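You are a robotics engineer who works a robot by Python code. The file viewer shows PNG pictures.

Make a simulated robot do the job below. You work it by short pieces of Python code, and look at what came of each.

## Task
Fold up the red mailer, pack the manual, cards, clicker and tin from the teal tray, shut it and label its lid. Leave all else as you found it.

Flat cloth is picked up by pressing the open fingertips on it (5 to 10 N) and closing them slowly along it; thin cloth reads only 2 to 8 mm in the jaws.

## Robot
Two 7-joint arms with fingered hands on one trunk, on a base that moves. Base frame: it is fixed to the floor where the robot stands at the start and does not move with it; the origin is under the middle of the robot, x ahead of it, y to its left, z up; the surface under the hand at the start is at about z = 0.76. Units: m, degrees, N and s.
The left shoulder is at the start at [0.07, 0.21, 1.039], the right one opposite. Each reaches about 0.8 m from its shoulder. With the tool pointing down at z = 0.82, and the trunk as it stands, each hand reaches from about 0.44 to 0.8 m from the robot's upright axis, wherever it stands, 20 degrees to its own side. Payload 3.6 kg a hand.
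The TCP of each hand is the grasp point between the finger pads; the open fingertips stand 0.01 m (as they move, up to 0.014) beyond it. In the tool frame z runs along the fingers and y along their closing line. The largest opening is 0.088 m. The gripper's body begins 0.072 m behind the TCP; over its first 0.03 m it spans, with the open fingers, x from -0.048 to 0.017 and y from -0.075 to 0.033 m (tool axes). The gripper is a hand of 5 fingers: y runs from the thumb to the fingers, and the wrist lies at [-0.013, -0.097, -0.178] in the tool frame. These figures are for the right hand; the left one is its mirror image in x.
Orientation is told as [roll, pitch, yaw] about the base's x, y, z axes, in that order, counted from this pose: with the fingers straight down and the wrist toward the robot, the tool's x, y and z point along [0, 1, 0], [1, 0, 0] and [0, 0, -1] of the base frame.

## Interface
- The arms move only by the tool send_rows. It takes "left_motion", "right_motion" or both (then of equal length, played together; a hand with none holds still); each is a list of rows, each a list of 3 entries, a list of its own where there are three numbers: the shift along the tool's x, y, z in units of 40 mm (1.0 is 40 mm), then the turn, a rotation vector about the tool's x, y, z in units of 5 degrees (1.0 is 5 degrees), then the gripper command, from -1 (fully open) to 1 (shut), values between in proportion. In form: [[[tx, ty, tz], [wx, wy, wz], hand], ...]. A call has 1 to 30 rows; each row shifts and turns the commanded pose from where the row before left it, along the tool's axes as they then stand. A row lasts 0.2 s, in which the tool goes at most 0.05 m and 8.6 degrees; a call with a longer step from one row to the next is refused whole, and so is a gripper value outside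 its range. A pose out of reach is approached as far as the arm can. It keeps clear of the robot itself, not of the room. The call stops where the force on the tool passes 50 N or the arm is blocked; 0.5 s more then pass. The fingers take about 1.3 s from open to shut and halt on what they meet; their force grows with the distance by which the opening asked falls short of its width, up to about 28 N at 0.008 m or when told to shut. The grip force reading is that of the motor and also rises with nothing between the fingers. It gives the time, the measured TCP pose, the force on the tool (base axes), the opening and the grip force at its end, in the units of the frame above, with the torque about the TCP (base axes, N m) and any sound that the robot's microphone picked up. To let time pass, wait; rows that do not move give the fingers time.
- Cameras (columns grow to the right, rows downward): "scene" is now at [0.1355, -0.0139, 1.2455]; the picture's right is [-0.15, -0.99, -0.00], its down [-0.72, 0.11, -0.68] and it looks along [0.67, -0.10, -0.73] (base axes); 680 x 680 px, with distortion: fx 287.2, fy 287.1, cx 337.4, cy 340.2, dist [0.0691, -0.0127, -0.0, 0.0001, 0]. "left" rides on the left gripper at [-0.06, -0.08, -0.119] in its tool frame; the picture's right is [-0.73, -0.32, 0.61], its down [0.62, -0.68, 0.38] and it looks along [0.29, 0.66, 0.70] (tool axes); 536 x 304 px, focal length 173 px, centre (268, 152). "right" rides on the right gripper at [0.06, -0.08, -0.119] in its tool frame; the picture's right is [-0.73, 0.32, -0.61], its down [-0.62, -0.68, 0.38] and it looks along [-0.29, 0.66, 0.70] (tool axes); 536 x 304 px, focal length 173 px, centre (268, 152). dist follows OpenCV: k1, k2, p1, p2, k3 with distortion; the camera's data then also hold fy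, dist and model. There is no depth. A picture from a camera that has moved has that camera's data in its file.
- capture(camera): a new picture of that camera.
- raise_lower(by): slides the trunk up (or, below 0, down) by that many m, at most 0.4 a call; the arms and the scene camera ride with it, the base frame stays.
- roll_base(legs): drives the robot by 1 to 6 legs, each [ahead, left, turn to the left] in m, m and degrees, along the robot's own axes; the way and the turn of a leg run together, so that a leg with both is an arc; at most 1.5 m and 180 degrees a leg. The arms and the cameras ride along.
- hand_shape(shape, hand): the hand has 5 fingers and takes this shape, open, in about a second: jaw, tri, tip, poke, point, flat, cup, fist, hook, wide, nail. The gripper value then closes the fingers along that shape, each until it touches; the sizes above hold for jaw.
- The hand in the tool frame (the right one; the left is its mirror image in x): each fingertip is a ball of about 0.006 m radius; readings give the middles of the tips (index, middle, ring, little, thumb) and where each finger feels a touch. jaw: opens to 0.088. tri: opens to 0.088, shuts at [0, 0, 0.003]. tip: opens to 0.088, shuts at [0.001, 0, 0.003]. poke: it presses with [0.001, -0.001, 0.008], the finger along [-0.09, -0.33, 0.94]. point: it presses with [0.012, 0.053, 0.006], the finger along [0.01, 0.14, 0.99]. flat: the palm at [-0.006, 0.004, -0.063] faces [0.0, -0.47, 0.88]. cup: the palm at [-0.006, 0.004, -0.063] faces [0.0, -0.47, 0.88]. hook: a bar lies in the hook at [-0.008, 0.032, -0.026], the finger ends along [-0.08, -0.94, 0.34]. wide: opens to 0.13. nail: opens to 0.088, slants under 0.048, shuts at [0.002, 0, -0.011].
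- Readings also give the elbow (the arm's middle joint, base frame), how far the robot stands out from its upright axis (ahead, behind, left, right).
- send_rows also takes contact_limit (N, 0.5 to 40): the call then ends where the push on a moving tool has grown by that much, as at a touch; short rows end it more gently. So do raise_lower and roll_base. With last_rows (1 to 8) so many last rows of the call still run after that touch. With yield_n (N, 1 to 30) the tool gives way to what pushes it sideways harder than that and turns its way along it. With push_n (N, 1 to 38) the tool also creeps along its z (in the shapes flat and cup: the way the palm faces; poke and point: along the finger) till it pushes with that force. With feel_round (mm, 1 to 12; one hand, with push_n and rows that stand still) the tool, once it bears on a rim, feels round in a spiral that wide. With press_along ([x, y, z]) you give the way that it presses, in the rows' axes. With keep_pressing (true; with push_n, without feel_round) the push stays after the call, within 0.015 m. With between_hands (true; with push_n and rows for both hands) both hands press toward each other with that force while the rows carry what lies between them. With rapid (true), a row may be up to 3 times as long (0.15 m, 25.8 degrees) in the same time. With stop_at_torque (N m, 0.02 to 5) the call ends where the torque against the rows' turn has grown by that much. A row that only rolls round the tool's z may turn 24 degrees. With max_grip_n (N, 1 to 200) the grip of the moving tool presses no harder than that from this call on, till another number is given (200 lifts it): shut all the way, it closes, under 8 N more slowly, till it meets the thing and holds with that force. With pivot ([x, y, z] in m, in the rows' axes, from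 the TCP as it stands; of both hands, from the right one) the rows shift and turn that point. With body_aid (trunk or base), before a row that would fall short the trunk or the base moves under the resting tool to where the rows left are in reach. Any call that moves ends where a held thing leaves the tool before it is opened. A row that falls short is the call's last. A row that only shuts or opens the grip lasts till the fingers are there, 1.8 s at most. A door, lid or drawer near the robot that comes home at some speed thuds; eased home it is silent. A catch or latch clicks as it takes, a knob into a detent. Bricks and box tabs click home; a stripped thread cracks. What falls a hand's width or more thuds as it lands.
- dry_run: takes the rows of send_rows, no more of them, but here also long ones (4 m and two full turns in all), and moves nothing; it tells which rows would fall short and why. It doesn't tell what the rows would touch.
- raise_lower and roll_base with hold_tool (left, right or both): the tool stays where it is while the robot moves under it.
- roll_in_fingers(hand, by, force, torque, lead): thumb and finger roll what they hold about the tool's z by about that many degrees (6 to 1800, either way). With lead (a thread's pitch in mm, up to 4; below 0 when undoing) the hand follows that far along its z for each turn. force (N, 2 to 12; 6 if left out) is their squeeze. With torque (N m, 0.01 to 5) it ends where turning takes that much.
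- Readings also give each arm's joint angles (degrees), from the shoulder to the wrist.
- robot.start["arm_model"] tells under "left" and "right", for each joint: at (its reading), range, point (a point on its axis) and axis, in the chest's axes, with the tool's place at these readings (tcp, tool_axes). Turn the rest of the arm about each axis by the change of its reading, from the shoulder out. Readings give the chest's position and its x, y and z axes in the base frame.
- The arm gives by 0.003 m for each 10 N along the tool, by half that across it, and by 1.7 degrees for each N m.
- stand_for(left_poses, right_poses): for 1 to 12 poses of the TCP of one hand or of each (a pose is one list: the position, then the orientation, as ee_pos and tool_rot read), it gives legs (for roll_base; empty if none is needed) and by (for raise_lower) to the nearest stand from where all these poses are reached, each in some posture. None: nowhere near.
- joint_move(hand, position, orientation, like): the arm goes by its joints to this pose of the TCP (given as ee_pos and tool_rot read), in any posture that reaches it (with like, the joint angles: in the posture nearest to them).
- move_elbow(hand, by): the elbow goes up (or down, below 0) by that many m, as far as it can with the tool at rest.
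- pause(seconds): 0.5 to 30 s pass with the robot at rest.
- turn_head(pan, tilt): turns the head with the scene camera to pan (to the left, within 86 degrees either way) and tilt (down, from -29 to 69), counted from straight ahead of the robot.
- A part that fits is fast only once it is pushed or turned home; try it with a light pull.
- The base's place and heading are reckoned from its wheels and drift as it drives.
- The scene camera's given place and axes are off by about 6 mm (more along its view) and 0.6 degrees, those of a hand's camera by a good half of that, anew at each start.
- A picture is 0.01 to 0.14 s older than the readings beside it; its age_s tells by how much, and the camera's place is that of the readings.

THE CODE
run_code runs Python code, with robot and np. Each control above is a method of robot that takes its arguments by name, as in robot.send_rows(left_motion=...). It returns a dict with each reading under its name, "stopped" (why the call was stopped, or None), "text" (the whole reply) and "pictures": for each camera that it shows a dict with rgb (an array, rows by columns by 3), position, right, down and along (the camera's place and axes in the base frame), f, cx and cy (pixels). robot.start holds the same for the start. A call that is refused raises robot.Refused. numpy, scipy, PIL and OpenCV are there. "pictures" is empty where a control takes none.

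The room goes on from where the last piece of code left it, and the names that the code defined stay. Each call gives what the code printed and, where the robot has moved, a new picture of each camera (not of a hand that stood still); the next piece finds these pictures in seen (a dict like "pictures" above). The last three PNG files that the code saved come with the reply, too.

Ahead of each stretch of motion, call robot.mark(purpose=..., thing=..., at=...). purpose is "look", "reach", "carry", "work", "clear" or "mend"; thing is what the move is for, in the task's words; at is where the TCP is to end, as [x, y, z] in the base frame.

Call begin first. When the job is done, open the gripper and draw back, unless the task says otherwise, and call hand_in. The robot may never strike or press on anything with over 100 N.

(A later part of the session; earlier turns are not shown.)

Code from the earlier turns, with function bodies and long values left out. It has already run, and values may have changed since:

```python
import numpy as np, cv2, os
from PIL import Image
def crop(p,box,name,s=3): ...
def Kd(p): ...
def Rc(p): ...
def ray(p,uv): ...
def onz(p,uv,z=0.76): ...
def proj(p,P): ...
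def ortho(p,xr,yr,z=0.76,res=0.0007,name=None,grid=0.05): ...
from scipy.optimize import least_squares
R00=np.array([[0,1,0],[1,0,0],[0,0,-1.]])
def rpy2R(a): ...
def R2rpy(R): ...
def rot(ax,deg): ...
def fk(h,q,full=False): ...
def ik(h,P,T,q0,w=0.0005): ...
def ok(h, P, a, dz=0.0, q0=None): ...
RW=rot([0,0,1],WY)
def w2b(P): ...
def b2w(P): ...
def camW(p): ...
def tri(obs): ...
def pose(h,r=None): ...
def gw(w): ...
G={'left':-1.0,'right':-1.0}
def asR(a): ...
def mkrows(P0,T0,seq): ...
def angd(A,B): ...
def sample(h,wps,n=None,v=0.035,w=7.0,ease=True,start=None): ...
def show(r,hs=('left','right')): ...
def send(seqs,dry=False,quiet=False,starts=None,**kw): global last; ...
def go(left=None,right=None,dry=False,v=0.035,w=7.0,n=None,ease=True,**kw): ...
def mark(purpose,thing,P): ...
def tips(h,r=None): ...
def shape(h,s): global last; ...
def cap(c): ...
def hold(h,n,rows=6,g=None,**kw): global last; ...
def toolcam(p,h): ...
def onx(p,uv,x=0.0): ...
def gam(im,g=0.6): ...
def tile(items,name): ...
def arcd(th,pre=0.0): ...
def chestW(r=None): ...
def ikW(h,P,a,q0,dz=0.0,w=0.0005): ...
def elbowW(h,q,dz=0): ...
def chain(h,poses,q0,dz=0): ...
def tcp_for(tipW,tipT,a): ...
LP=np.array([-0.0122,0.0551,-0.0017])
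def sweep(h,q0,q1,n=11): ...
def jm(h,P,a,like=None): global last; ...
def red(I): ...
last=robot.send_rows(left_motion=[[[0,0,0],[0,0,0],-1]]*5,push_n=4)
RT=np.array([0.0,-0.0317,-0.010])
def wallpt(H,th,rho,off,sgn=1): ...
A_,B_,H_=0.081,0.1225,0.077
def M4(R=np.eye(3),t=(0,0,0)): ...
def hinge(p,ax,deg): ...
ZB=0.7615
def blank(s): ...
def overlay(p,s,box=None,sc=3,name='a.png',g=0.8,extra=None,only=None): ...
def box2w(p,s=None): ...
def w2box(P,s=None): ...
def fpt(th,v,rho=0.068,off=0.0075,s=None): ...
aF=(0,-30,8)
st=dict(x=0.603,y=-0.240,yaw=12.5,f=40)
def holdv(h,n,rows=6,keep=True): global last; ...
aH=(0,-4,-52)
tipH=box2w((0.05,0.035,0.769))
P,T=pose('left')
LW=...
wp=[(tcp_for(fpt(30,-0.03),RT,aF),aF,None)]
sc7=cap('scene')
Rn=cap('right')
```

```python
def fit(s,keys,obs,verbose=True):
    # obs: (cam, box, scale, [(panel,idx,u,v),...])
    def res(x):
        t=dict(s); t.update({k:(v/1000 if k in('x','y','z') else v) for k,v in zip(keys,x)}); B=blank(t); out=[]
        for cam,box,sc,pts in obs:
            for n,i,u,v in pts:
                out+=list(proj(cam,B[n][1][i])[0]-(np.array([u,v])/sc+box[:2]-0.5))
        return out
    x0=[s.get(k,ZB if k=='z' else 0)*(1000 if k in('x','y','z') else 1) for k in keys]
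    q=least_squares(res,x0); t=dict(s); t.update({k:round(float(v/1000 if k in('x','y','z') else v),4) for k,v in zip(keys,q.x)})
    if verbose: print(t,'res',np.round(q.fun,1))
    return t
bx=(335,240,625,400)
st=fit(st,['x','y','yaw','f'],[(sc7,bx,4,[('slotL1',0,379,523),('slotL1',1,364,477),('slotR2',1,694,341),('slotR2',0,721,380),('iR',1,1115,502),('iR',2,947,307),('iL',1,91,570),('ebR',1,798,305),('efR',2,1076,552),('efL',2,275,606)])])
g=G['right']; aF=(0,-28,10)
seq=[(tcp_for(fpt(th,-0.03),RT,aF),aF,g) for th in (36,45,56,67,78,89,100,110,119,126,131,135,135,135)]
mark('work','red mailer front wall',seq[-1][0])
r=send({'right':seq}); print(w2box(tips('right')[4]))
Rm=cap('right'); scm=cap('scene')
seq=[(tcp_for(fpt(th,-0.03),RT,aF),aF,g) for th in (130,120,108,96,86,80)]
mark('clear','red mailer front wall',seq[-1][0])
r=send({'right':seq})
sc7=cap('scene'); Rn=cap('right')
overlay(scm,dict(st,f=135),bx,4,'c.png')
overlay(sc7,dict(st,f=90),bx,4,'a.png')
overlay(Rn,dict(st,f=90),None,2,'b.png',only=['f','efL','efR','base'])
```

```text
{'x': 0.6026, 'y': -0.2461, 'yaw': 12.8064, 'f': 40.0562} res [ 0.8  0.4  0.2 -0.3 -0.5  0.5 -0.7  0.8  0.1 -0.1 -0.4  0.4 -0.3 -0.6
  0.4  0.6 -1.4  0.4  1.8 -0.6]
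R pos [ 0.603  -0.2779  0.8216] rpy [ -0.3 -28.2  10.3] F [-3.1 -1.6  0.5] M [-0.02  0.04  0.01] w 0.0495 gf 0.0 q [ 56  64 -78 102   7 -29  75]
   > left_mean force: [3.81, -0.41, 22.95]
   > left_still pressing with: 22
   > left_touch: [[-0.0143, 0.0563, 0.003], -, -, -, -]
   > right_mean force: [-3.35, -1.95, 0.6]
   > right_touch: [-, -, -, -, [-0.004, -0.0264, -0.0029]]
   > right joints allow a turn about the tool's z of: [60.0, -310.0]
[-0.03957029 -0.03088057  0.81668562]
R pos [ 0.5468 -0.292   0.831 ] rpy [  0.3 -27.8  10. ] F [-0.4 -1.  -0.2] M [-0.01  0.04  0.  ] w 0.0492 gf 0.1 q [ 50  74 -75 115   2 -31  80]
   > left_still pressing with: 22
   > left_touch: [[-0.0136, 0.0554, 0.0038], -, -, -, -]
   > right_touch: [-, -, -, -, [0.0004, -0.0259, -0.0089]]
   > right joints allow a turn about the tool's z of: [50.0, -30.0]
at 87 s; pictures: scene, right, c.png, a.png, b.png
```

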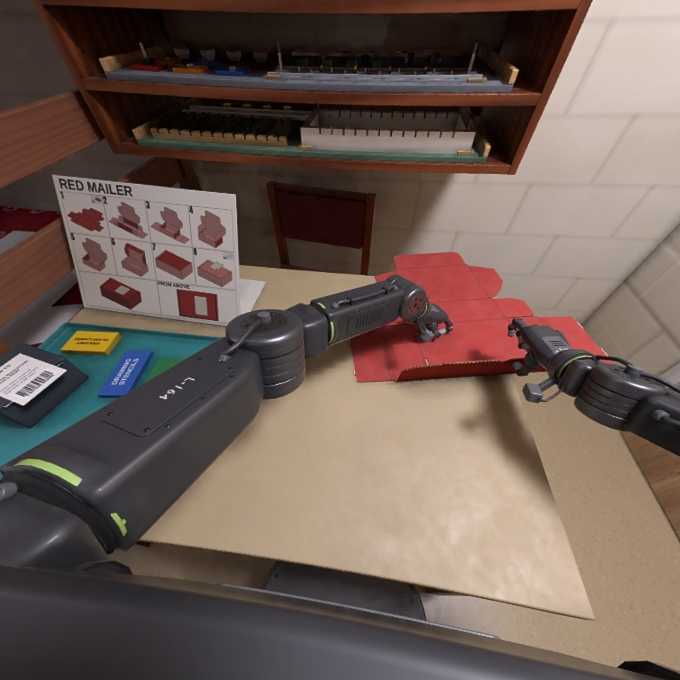

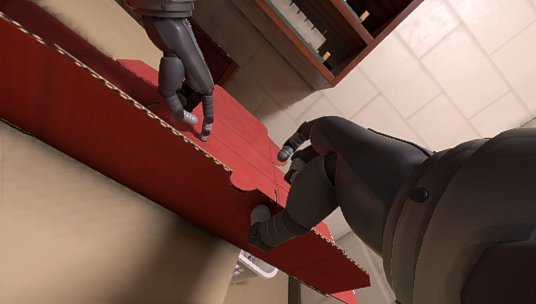

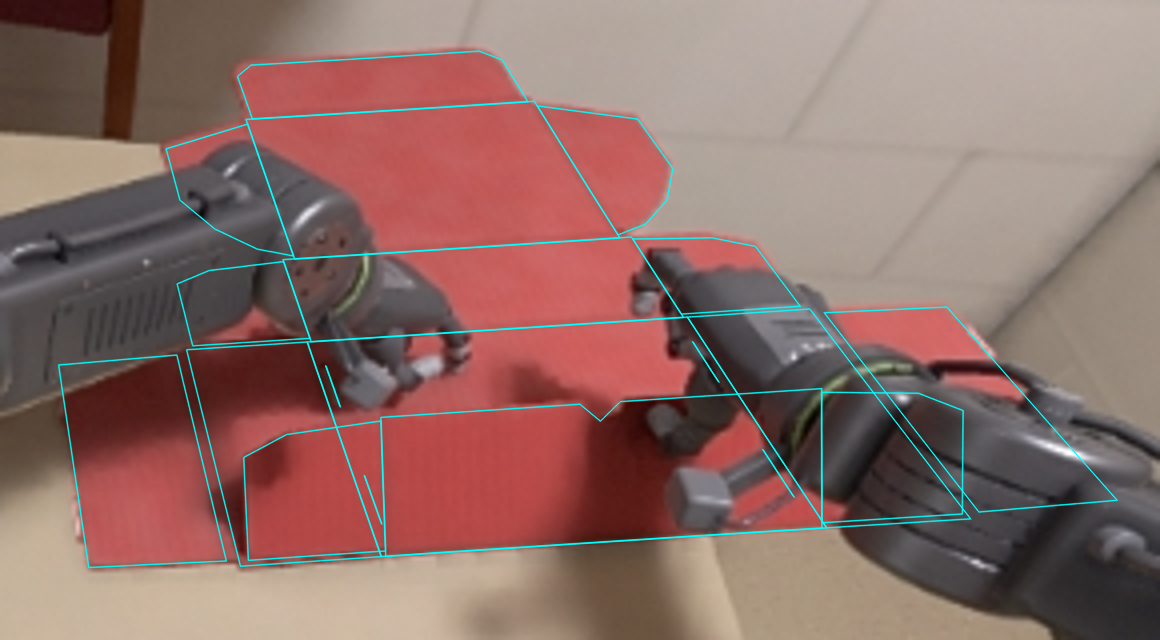

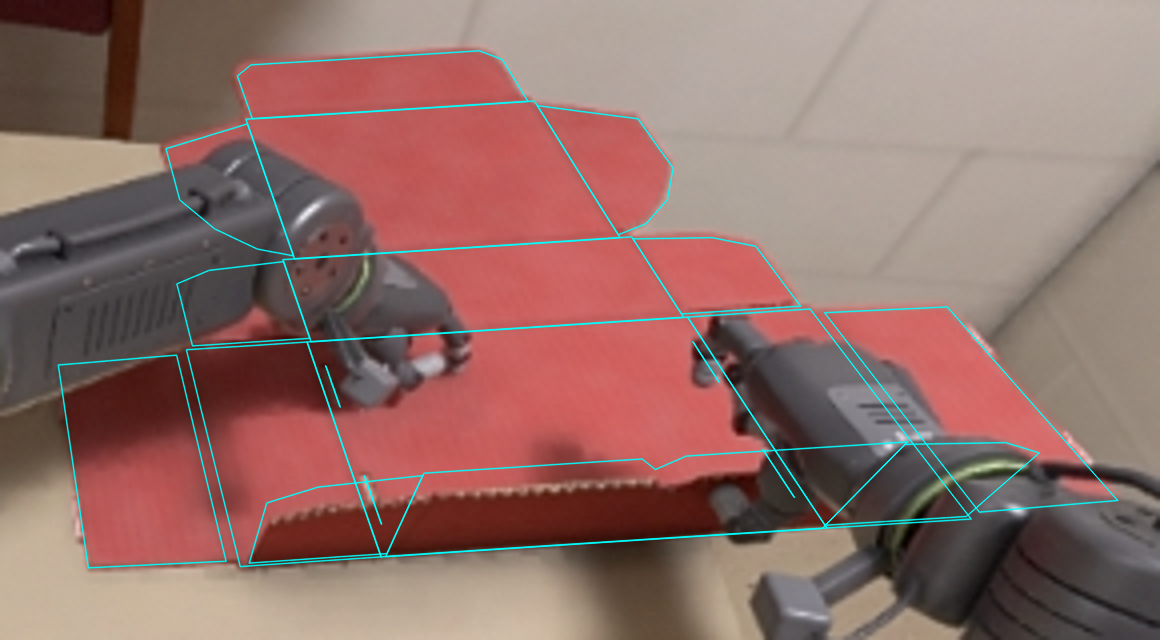

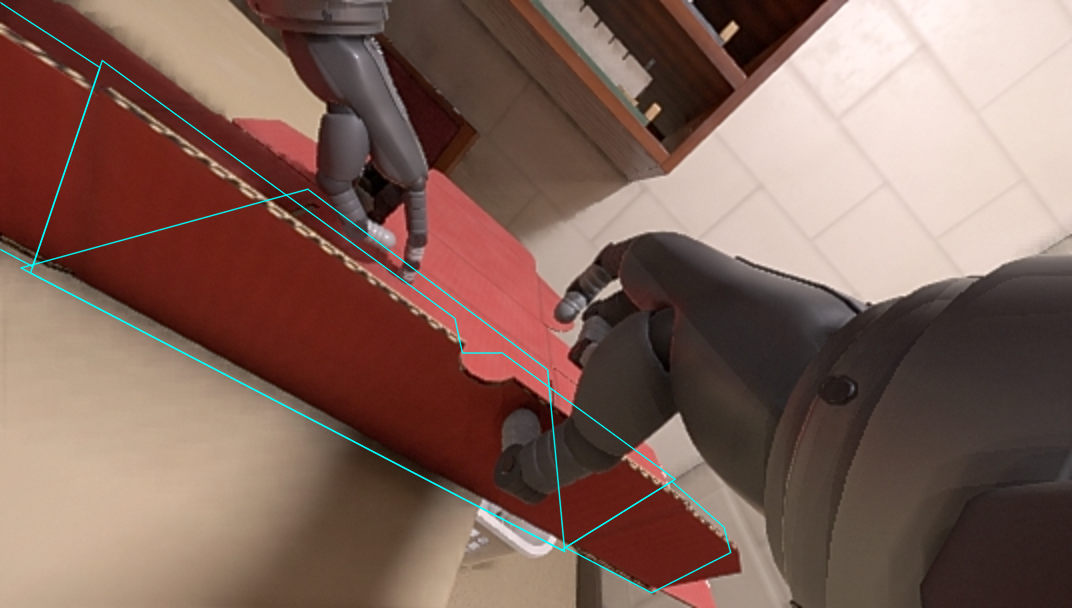

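```python
g=G['right']
seq=[(tcp_for(fpt(th,-0.03,0.066),RT,aF),aF,g) for th in (86,97,110,122,134,144)]
mark('work','red mailer front wall',tcp_for(fpt(170,-0.03,0.064),RT,aF))
r=send({'right':seq},quiet=True)
seq=[(tcp_for(fpt(th,-0.03,0.064),RT,aF),aF,g) for th in (150,156,161,166,170,170,170)]
r=send({'right':seq},contact_limit=8); print(w2box(tips('right')[4]))
for i in range(3):
    last=robot.pause(seconds=1.0); print(np.round(np.array(last['right_force'])@RW,2), last['t'])
scm=cap('scene'); Rm=cap('right')
overlay(scm,dict(st,f=170),bx,4,'c.png')
```

```text
STOPPED: stopped in row 2 (right hand): the force on the tool changed by as much as was asked; the commanded pose now lies on the row's line, as far along as the tool got
R pos [ 0.6065 -0.2767  0.8126] rpy [ -0.2 -27.5   9.9] F [-8.2 -2.2  4.1] M [-0.05  0.19 -0.01] w 0.0494 gf 0.1 q [ 55  62 -77 100   7 -29  74]
   > left_still pressing with: 22
   > left_touch: [[-0.0141, 0.0554, 0.0046], -, -, -, -]
   > right_touch: [-, -, -, -, [-0.0041, -0.0279, -0.0022]]
   > right joints allow a turn about the tool's z of: [60.0, -310.0]
   > stopped in row 2 (right hand): the force on the tool changed by as much as was asked; the commanded pose now lies on the row's line, as far along as the tool got
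[-0.03533043 -0.03014749  0.80751406]
[-7.68 -2.42  3.6 ] 90.6
[-6.98 -1.7   4.1 ] 91.6
[-7.03  0.22  5.9 ] 92.6
at 93 s; pictures: scene, right, left, c.png
```

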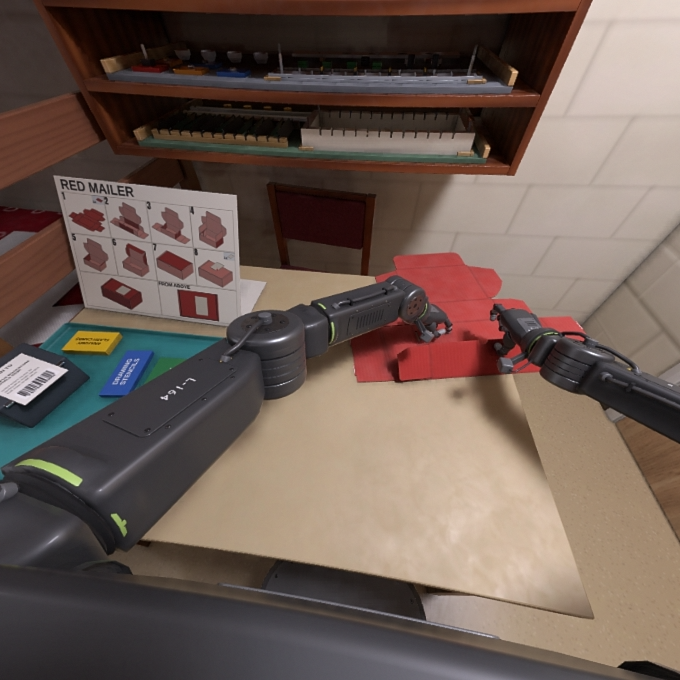

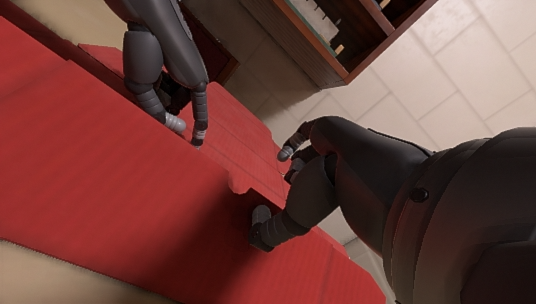

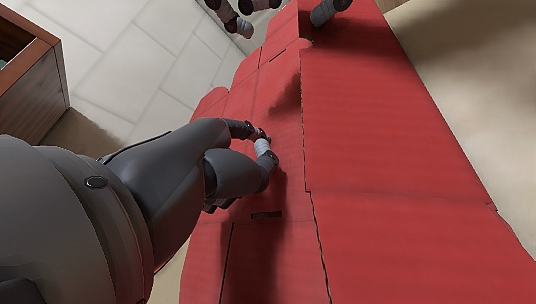

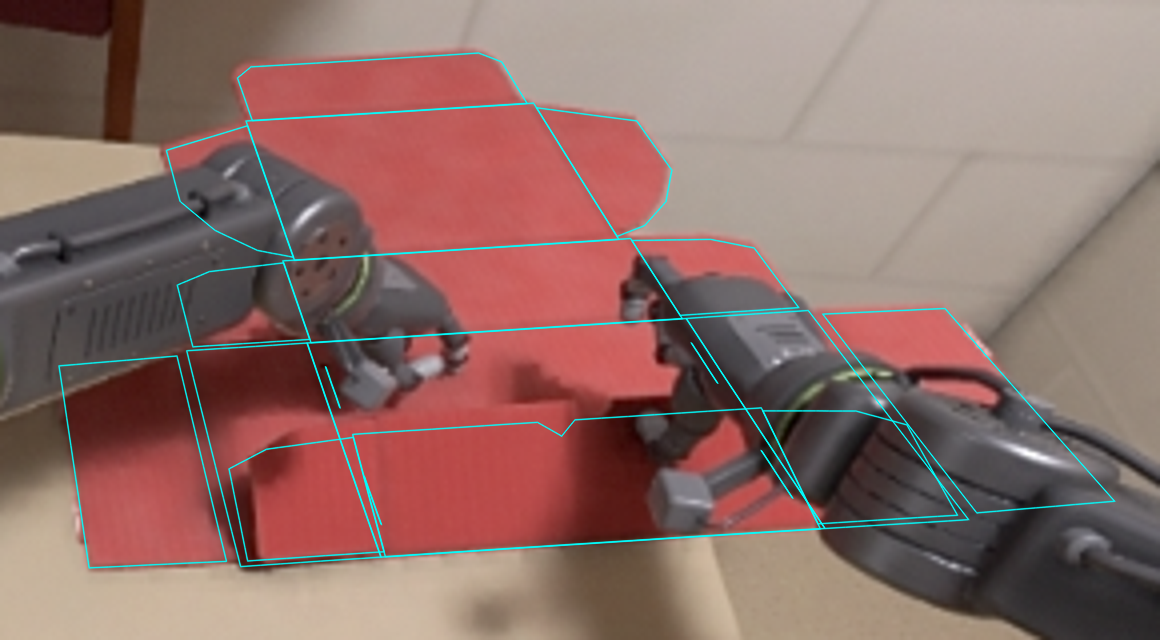

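```python
P,T=pose('right')
off=P-tcp_for(fpt(141,-0.03,0.0645),RT,aF); print(off)
seq=[(tcp_for(fpt(th,-0.03,0.066),RT,aF),aF,g) for th in (136,124,110,96,82,70,62)]
mark('clear','red mailer front wall',seq[-1][0])
r=send({'right':seq}); print(w2box(tips('right')[4]))
sc7=cap('scene'); Rn=cap('right')
overlay(sc7,dict(st,f=80),bx,4,'a.png')
overlay(Rn,dict(st,f=80),None,2,'b.png',only=['f','efL','efR','base'])
```

```text
[-0.00080845  0.00050912  0.00062747]
R pos [ 0.5276 -0.2968  0.8193] rpy [ -0.1 -28.4  10.3] F [-0.1 -0.7  2.1] M [ 0.02 -0.01  0.  ] w 0.0491 gf 0.1 q [ 43  76 -71 116  -6 -31  85]
   > left_still pressing with: 22
   > left_touch: [[-0.0131, 0.0566, 0.0042], -, -, -, -]
   > right_touch: [-, [-0.0075, 0.0, -0.0201], -, -, -]
   > right joints allow a turn about the tool's z of: [50.0, -30.0]
[-0.1166384  -0.03107891  0.81446196]
at 95 s; pictures: scene, right, a.png, b.png
```

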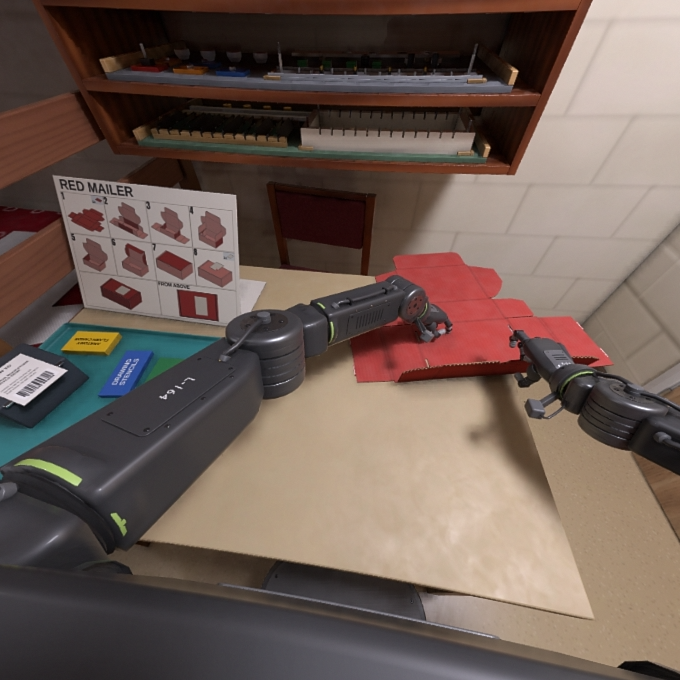

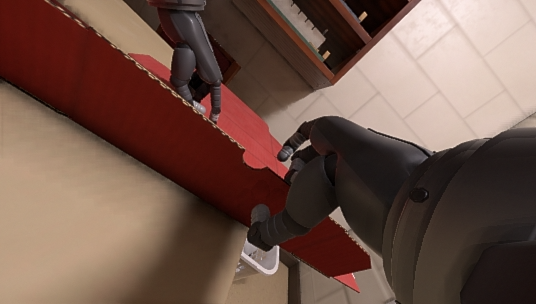

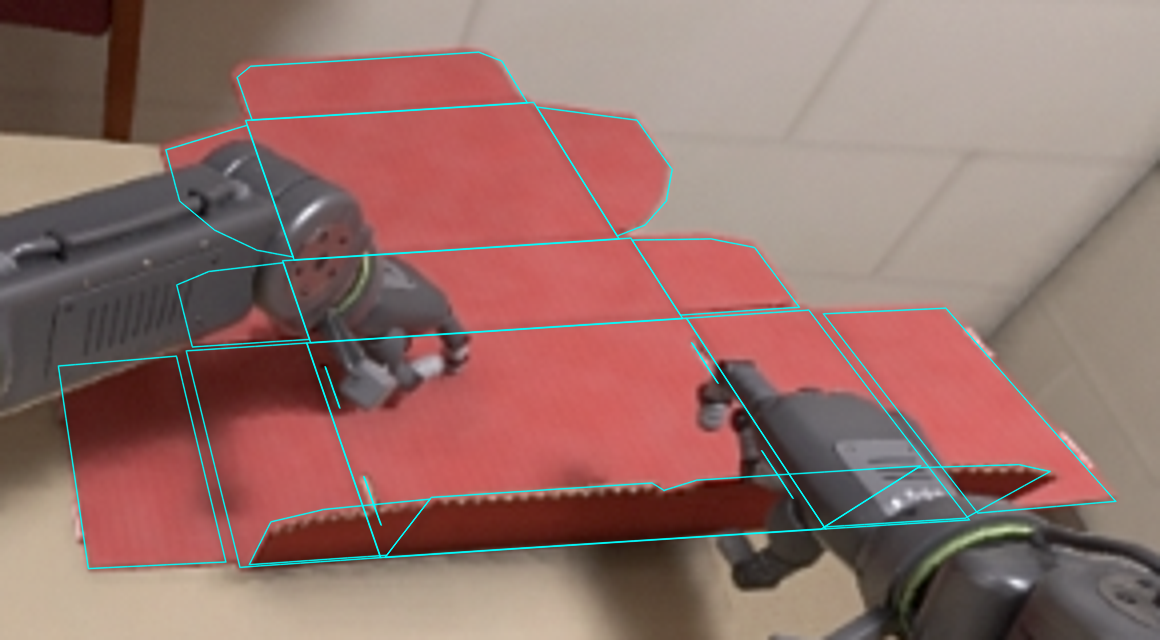

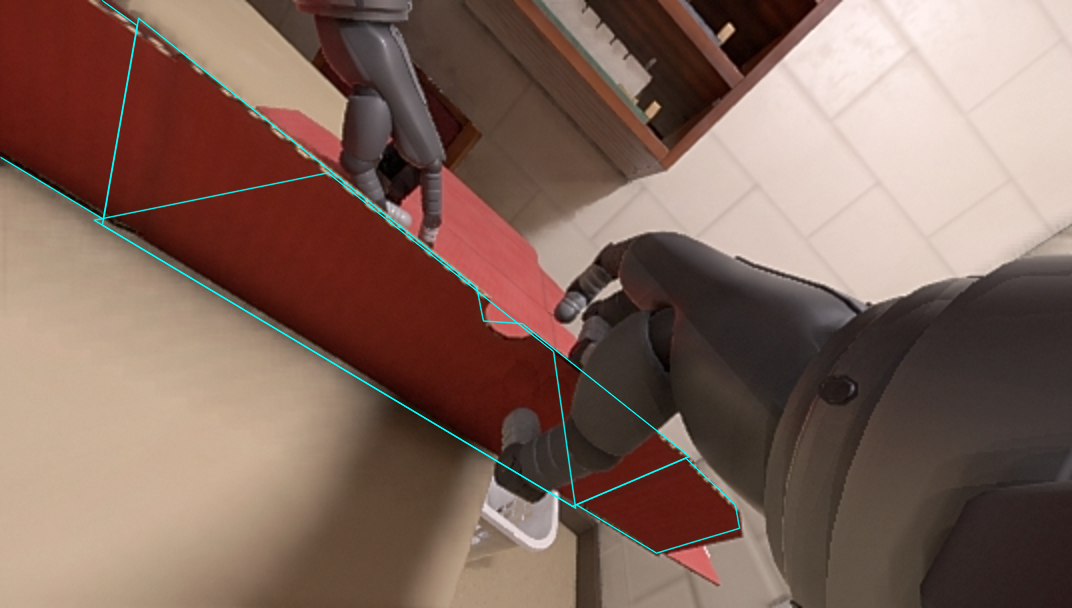

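```python
P,T=pose('right')
a1=(0,-10,12.8)
tp=box2w((-0.092,-0.045,0.862))
mark('reach','red mailer front wall',tp)
wp=[(P+[0,0,0.015],(0,-25,10),None),(tp,a1,None)]
r=go(right=wp,v=0.025)
sc7=cap('scene'); Rn=cap('right'); Ln=cap('left')
overlay(sc7,dict(st,f=80),bx,4,'a.png')
overlay(Rn,dict(st,f=80),None,2,'b.png',only=['f','efL','efR','base'])
overlay(Ln,dict(st,f=80),None,2,'c.png',only=['f','efL','efR','base'])
```

```text
R pos [ 0.5273 -0.3089  0.8621] rpy [  0.1 -10.   12.6] F [-0.2 -0.2  0.6] M [-0.01 -0.02  0.01] w 0.0491 gf 0.1 q [ 65  76 -77 114  52 -41  40]
   > left_still pressing with: 22
   > left_touch: [[-0.0139, 0.0557, 0.0037], -, -, -, -]
   > right joints allow a turn about the tool's z of: [50.0, -130.0]
at 97 s; pictures: scene, right, a.png, b.png, c.png
```

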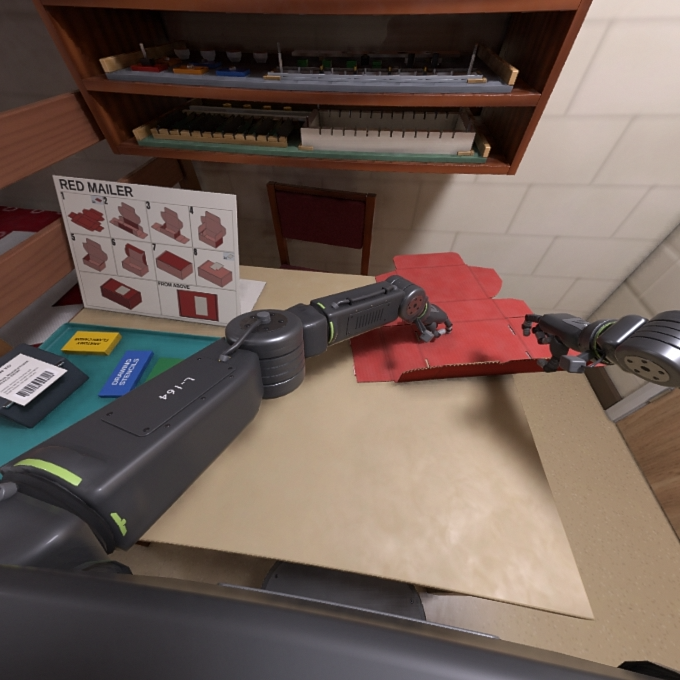

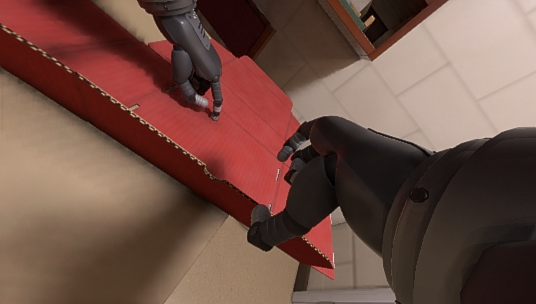

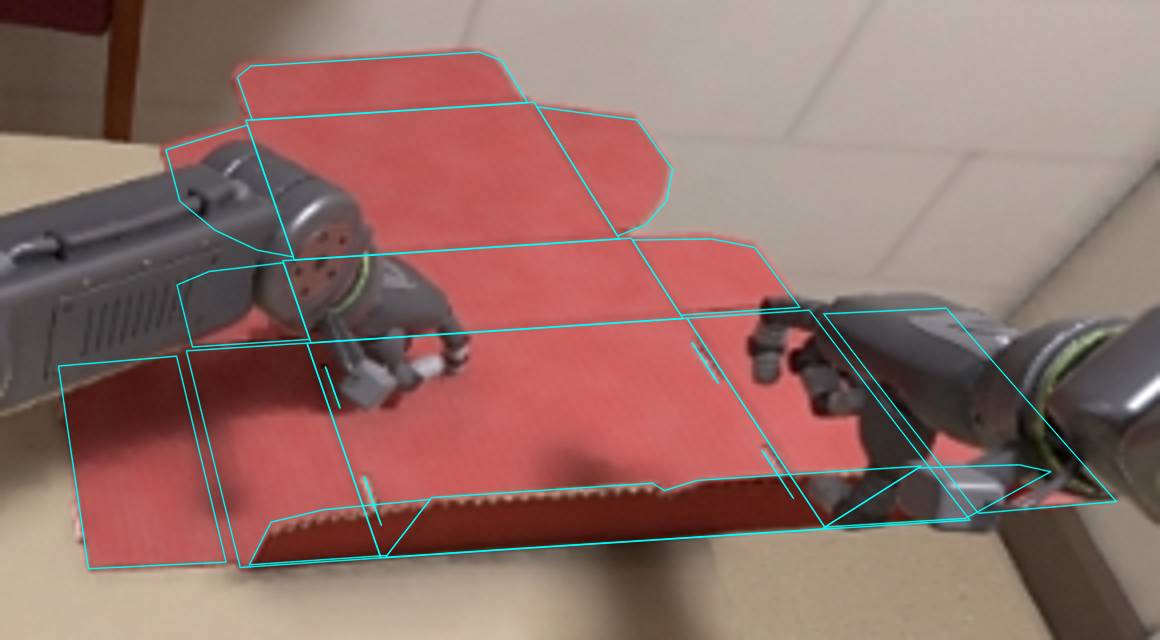

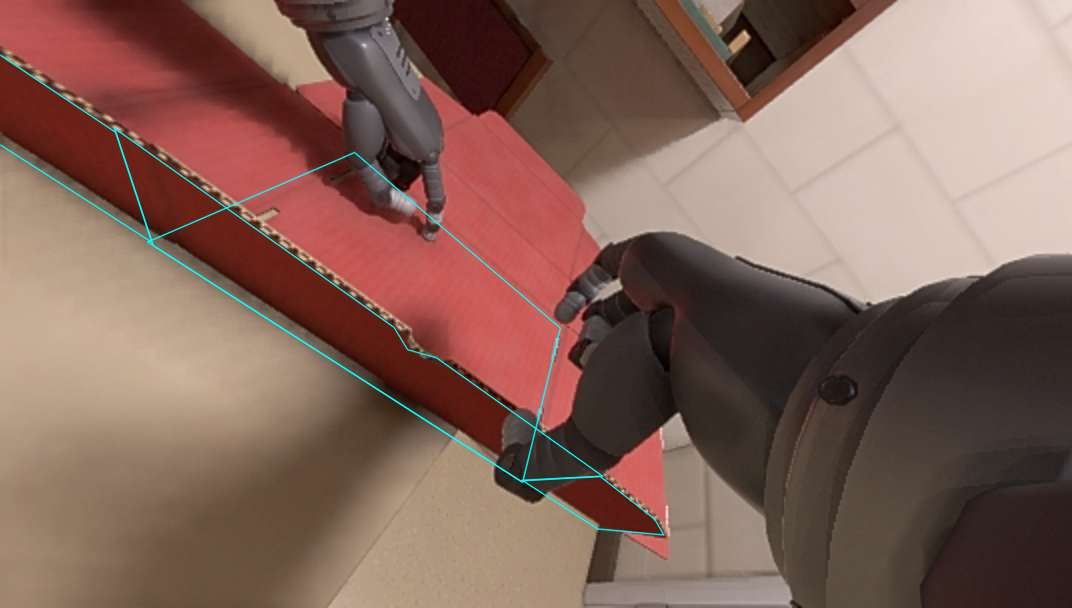

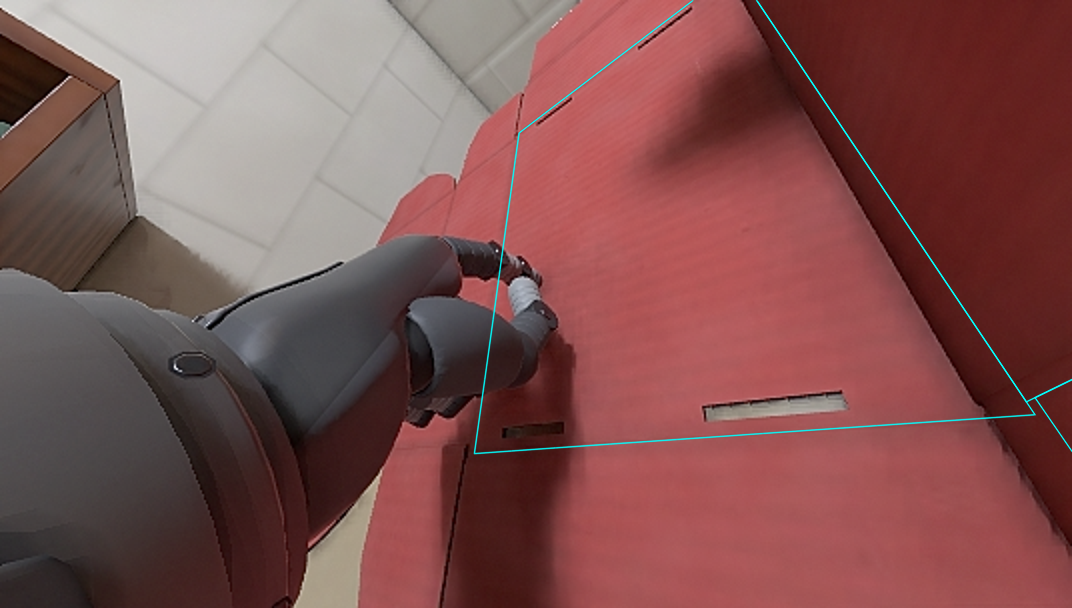

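```python
st=dict(x=0.604,y=-0.2455,yaw=12.8,f=77)
tg=dict(x=0.47,y=-0.15,yaw=-10,f=77)
def ori(s,yaw,pitch=0,roll=0): return rot([0,0,1],s['yaw']+yaw)@rot([0,1,0],pitch)@rot([1,0,0],roll)@R00
WT=np.array([0,-0.042,0.002]); WF=np.array([-0.009,0.072,-0.011])
for dz in (0.06,0.1):
  print('dz',dz)
  ps=[(box2w((-0.094,-0.06,0.82),st),ori(st,0,-10)),(box2w((-0.094,-0.06,0.82),tg),ori(tg,0,-10)),
    (box2w((0.0,-0.2,0.89),tg),ori(tg,45,-25)),
    (tcp_for(box2w((0.13,-0.185,0.748),tg),WT,ori(tg,65,-35)),ori(tg,65,-35)),
    (box2w((0.138,-0.12,0.82),tg),ori(tg,85,-5)),(box2w((0.02,-0.12,0.82),tg),ori(tg,85,-5)),
    (tcp_for(box2w((0.0,-0.265,0.748),tg),WF,ori(tg,60,-25)),ori(tg,60,-25)),
    (tcp_for(box2w((0.0,-0.13,0.91),tg),WF,ori(tg,85,-25)),ori(tg,85,-25)),
    (box2w((-0.012,-0.12,0.785),tg),ori(tg,90,0))]
  chain('right',ps,last['right_joint angles'],dz)
  ps=[(tcp_for(box2w((-0.005,-0.01,0.766),tg),LP,ori(tg,-60,-5)),ori(tg,-60,-5)),(box2w((0.03,0.12,0.81),tg),ori(tg,-90,0)),(box2w((0.1,0.21,0.81),tg),ori(tg,-60,-20))]
  chain('left',ps,last['left_joint angles'],dz)
```

```text
dz 0.06
[ 0.526 -0.325  0.82 ] [  0. -10.  13.] [ 53  72 -80 104  37 -28  47] err 0.000 0.0 elbow [ 0.17 -0.49  1.09]
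[ 0.367 -0.193  0.82 ] [  0. -10. -10.] [-15  31 -23 141 -13 -80  48] err 0.000 0.0 elbow [ 0.02 -0.36  0.9 ]
[ 0.435 -0.347  0.89 ] [ -0. -25.  35.] [ -8  27  31 114  76 -74 -45] err 0.000 0.0 elbow [ 0.05 -0.37  0.9 ]
[ 0.585 -0.328  0.774] [  0. -35.  55.] [  35   25   14   37   85  -80 -100] err 0.000 0.0 elbow [ 0.25 -0.35  0.95]
[ 0.585 -0.292  0.82 ] [ 0. -5. 75.] [ 49  36 -34  51  89 -80 -80] err 0.000 0.0 elbow [ 0.28 -0.38  1.01]
[ 0.469 -0.272  0.82 ] [ 0. -5. 75.] [ 24  54 -28  92  94 -70 -63] err 0.000 0.0 elbow [ 0.17 -0.45  1.  ]
[ 0.378 -0.452  0.708] [  0. -25.  50.] [  -9   45   11   61  116  -72 -104] err 0.000 0.0 elbow [ 0.06 -0.43  0.95]
[ 0.423 -0.334  0.87 ] [ -0. -25.  75.] [  2  55   2  90 116 -79 -81] err 0.000 0.0 elbow [ 0.1  -0.47  0.99]
[ 0.437 -0.266  0.785] [ 0.  0. 80.] [ 15  47 -19  96  82 -77 -65] err 0.000 0.0 elbow [ 0.15 -0.43  0.96]
[ 0.456 -0.103  0.76 ] [  0.  -5. -70.] [ 58  17 -92  86  57 -36   5] err 0.000 0.0 elbow [0.32 0.27 1.  ]
[ 0.52  -0.037  0.81 ] [   0.    0. -100.] [ 61  14 -74  65  93 -65 -61] err 0.000 0.0 elbow [0.34 0.25 1.02]
[0.605 0.039 0.81 ] [  0. -20. -70.] [ 51  23 -58  61 102 -46 -64] err 0.000 0.0 elbow [0.3  0.31 0.99]
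dz 0.1
[ 0.526 -0.325  0.82 ] [  0. -10.  13.] [ 46  68 -77  99  31 -25  50] err 0.000 0.0 elbow [ 0.17 -0.49  1.11]
[ 0.367 -0.193  0.82 ] [  0. -10. -10.] [  8  53 -57 134 -13 -80  81] err 0.000 0.0 elbow [ 0.11 -0.44  1.  ]
[ 0.435 -0.347  0.89 ] [ -0. -25.  35.] [ 17  91 -56 110  26  12  44] err 0.000 0.0 elbow [ 0.09 -0.52  1.19]
[ 0.585 -0.328  0.774] [  0. -35.  55.] [ 50  32 -80  11  -4  71  58] err 0.001 1.5 elbow [ 0.28 -0.35  1.03]
[ 0.585 -0.292  0.82 ] [ 0. -5. 75.] [  72   40 -104   43  -32   59   83] err 0.000 0.0 elbow [ 0.31 -0.39  1.12]
[ 0.469 -0.272  0.82 ] [ 0. -5. 75.] [  76   62 -112   87  -42   37   95] err 0.000 0.0 elbow [ 0.23 -0.47  1.15]
[ 0.378 -0.452  0.708] [  0. -25.  50.] [ 27  64 -85  47  13  61  40] err 0.000 0.0 elbow [ 0.14 -0.47  1.06]
[ 0.423 -0.334  0.87 ] [ -0. -25.  75.] [ 51  77 -82  85 -21  57  69] err 0.000 0.0 elbow [ 0.14 -0.5   1.14]
[ 0.437 -0.266  0.785] [ 0.  0. 80.] [ 63  63 -98  90 -61  40 103] err 0.000 0.0 elbow [ 0.21 -0.47  1.12]
[ 0.456 -0.103  0.76 ] [  0.  -5. -70.] [ 55  14 -93  79  57 -31   1] err 0.000 0.0 elbow [0.31 0.26 1.03]
[ 0.52  -0.037  0.81 ] [   0.    0. -100.] [ 58  11 -74  58  93 -62 -66] err 0.000 0.0 elbow [0.33 0.24 1.05]
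[0.605 0.039 0.81 ] [  0. -20. -70.] [ 49  19 -57  52 104 -46 -73] err 0.000 0.0 elbow [0.3  0.29 1.02]
at 97 s; pictures: none, as the robot has not moved
```

```python
WMAX={'left':0.088,'right':0.088}
def gwh(h,w): return float(np.clip(1-2*w/WMAX[h],-1,1))
_shape=shape
def shape(h,s):
    _shape(h,s); WMAX[h]=0.13 if s=='wide' else 0.088
tp=box2w((-0.0935,-0.06,0.814))
mark('reach','red mailer front wall',tp)
shape('right','wide')
Rw0=cap('right'); Sw0=cap('scene'); lw0=last
r=go(right=[(box2w((-0.098,-0.06,0.84)),ori(st,0,-12),gwh('right',0.05)),(tp,ori(st,0,-12),gwh('right',0.022))],v=0.02)
print(r['right_fingertips'])
last=robot.send_rows(right_motion=[[[0,0,0],[0,0,0],1.0]],max_grip_n=12); G['right']=1.0; show(last,('right',)); print(last['right_fingertips'])
overlay(Sw0,None,(480,280,680,420),5,'a.png')
```

```text
right wide [[0.0043, 0.0694, -0.0127], [-0.009, 0.0694, -0.0098], [-0.0241, 0.0653, -0.0097], [-0.0392, 0.0567, -0.0245], [0.0005, -0.0704, -0.0118]] 0.1282 None
R pos [ 0.5249 -0.3252  0.8124] rpy [  0.  -12.2  12.8] F [ 0.  -0.6 -0.4] M [-0.02  0.02 -0.01] w 0.0308 gf 6.9 q [ 58  76 -79 110  42 -32  44]
   > left_still pressing with: 22
   > left_touch: [[-0.0142, 0.0569, 0.0048], -, -, -, -]
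   > right joints allow a turn about the tool's z of: [60.0, -10.0]
[[0.0054, 0.0176, 0.0038], [-0.0094, 0.0178, 0.0025], [-0.023, 0.0186, -0.0003], [-0.0364, 0.0215, -0.0106], [0.0003, -0.0254, 0.0028]]
R pos [ 0.525  -0.3249  0.8125] rpy [ -0.3 -11.9  12.9] F [ 0.6  0.3 -0.8] M [-0.01 -0.05  0.12] w 0.0 gf 12.2 q [ 58  76 -79 110  43 -32  44]
   > left_mean force: [1.68, -0.46, 22.67]
   > left_still pressing with: 22
   > left_touch: [[-0.014, 0.0555, 0.0037], -, -, -, -]
   > right_mean force: [0.27, 0.35, 0.38]
   > right_touch: [[0.005, -0.0014, 0.0038], [-0.0101, -0.0015, 0.0045], [-0.0243, -0.0019, 0.0016], [-0.0361, -0.0046, -0.0086], [0.0004, -0.0049, 0.0027]]
   > right joints allow a turn about the tool's z of: [60.0, -10.0]
[[0.0046, 0.0025, 0.0035], [-0.01, 0.0025, 0.0028], [-0.0242, 0.0019, 0.0006], [-0.0355, 0.0002, -0.0097], [0.0001, -0.009, 0.0018]]
at 102 s; pictures: scene, right, left, a.png
```

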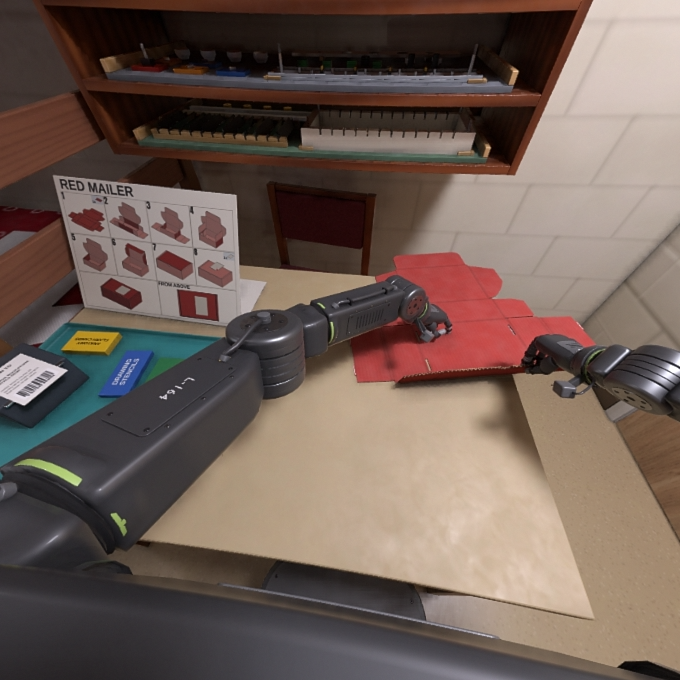

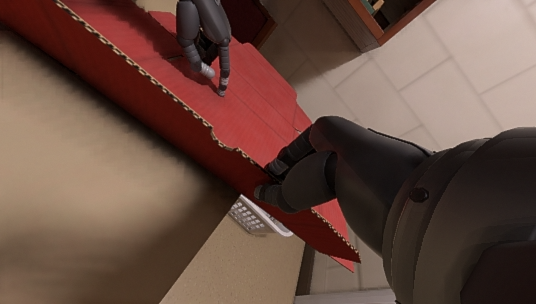

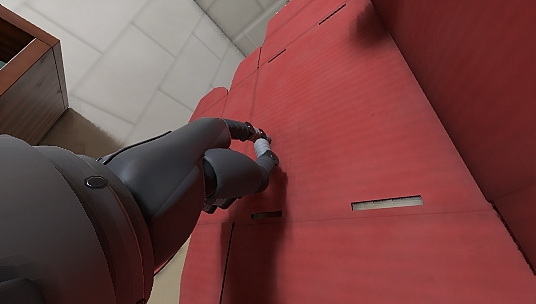

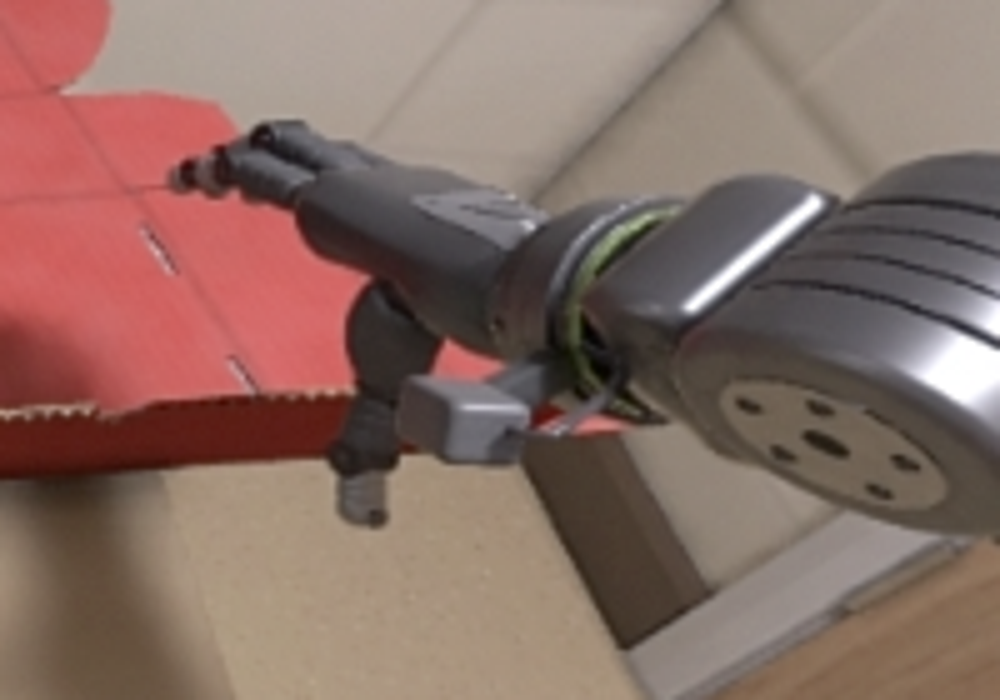

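```python
mark('clear','red mailer: let go of the base',pose('left')[0]+[0,0,0.06])
last=robot.raise_lower(by=0.07,hold_tool='right'); show(last); print(last['chest position'])
def lerp_state(a,b,f): return {k:a.get(k,0)*(1-f)+b.get(k,0)*f for k in set(a)|set(b)}
def ride(P,T,a,b):
    Rz=rot([0,0,1],b['yaw']-a['yaw']); 
    return Rz@(P-[a['x'],a['y'],0])+[b['x'],b['y'],0], Rz@T
P,T=pose('right')
fs=np.cumsum([0.3,0.6,0.9]+[1]*8+[0.7,0.35]); fs/=fs[-1]
Rseq=[ride(P+[0,0,0.001],T,st,lerp_state(st,tg,f))+(1.0,) for f in fs]
aHL=ori(tg,-60,-4)
Lseq=sample('left',[(tcp_for(box2w((0.005,0.0,0.80),tg),LP,aHL)+[0.03,-0.01,0],aHL,None),(tcp_for(box2w((-0.002,-0.005,0.776),tg),LP,aHL),aHL,None)],n=len(fs))
print(len(Lseq),len(Rseq))
send({'left':Lseq,'right':Rseq},dry=True)
for f,l in zip(fs,Lseq): print(np.round(w2box(l[0]+l[1]@LP,lerp_state(st,tg,f)),3))
```

```text
L pos [ 0.6191 -0.1487  0.8223] rpy [  0.6  -1.4 -52.1] F [-0.3  0.7  1. ] M [ 0.02 -0.01  0.  ] w 0.0001 gf 0.0 q [ 71 -11 -89  34  80 -39  -9]
R pos [ 0.5254 -0.3257  0.813 ] rpy [ -0.1 -12.   12.9] F [-0.3  0.1  3.2] M [-0.05 -0.02  0.04] w 0.0 gf 11.4 q [ 53  72 -83 104  27 -25  56]
   > right_touch: [[0.0045, -0.0016, 0.0035], [-0.0095, -0.0017, 0.0041], [-0.0244, -0.0032, 0.0009], -, [-0.0002, -0.0049, 0.0022]]
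[0.0366, -0.2654, 1.1704]
13 13
every row is in reach
left fingertips at the last pose, as now bent (base frame): [[0.519, -0.351, 0.774], [0.507, -0.287, 0.817], [0.518, -0.279, 0.822], [0.526, -0.273, 0.825], [0.502, -0.326, 0.795]]
right fingertips at the last pose, as now bent (base frame): [[0.428, -0.401, 0.811], [0.427, -0.416, 0.811], [0.425, -0.43, 0.814], [0.421, -0.442, 0.824], [0.416, -0.406, 0.81]]
[0.044 0.038 0.825]
[0.034 0.041 0.825]
[0.027 0.041 0.823]
[0.021 0.039 0.82 ]
[0.016 0.036 0.817]
[0.01  0.032 0.814]
[0.006 0.027 0.81 ]
[0.002 0.022 0.805]
[-0.002  0.016  0.801]
[-0.003  0.009  0.795]
[-0.002  0.003  0.786]
[-0.002 -0.002  0.779]
[-0.002 -0.005  0.776]
at 104 s; pictures: scene, left
```

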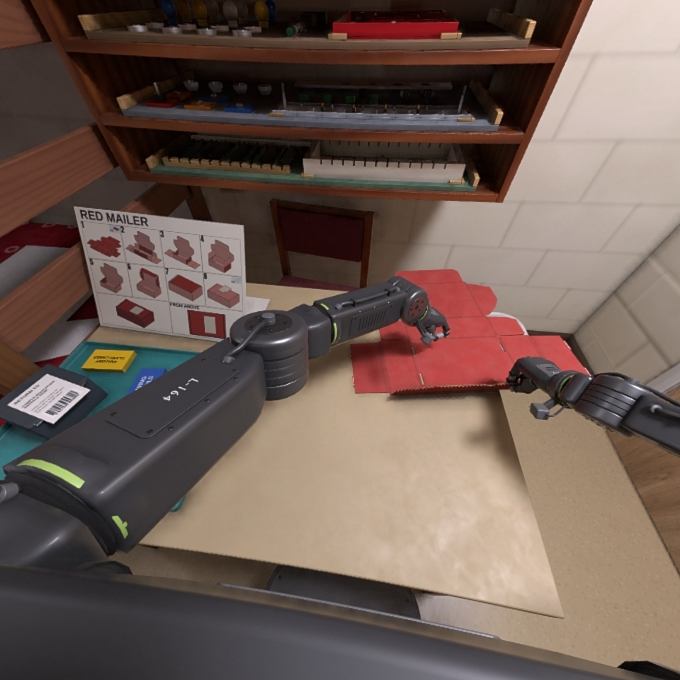

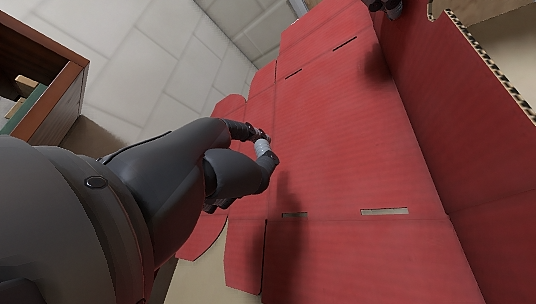

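```python
Rseq=[(p+[0,0,0.0015],t,g) for p,t,g in Rseq]
mark('carry','red mailer',Rseq[-1][0])
r=send({'left':Lseq,'right':Rseq})
mark('work','red mailer: hold the base down',Lseq[-1][0]-[0,0,0.01])
r=holdv('left',20,8); print(w2box(tips('left')[0],tg))
sc7=cap('scene'); bx=(290,290,580,500)
overlay(sc7,dict(tg,f=74),bx,4,'a.png')
```

```text
L pos [ 0.4591 -0.0974  0.7708] rpy [ -0.2  -4.  -70. ] F [-0.2  0.7  0.8] M [ 0.07 -0.01  0.  ] w 0.0001 gf 0.1 q [ 63  17 -97  87  58 -34   9]
R pos [ 0.3653 -0.193   0.8149] rpy [ -0.4 -12.1 -10.3] F [-0.3 -0.6  0. ] M [-0.   -0.03 -0.07] w 0.0 gf 12.5 q [ -5  47 -41 139 -16 -81  69]
   > right_touch: [[0.0107, -0.0003, 0.0033], [-0.0083, -0.0036, 0.0037], [-0.0218, -0.006, -0.0005], -, [0.0027, -0.005, 0.0013]]
   > left joints allow a turn about the tool's z of: [10.0, -70.0]
   > right joints allow a turn about the tool's z of: [0.0, -280.0]
L pos [ 0.4593 -0.0967  0.7586] rpy [ -0.5  -6.4 -69.9] F [-1.7  5.8 17.6] M [-1.1  -0.17 -0.05] w 0.0001 gf 0.2 q [ 61  17 -97  84  59 -30   6]
   > left_mean force: [-1.54, 4.58, 11.98]
   > left_still pressing with: 20
   > left_touch: [[-0.0133, 0.0568, 0.001], -, -, -, -]
   > right_mean force: [0.83, -1.01, -2.25]
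   > right_touch: [[0.0036, -0.0001, 0.0043], [-0.0075, -0.0016, 0.0047], [-0.0216, -0.0043, -0.0005], -, [-0.001, -0.0042, 0.0018]]
   > left joints allow a turn about the tool's z of: [10.0, -70.0]
[-0.00149911 -0.00461306  0.76549901]
at 110 s; pictures: scene, right, left, a.png
```

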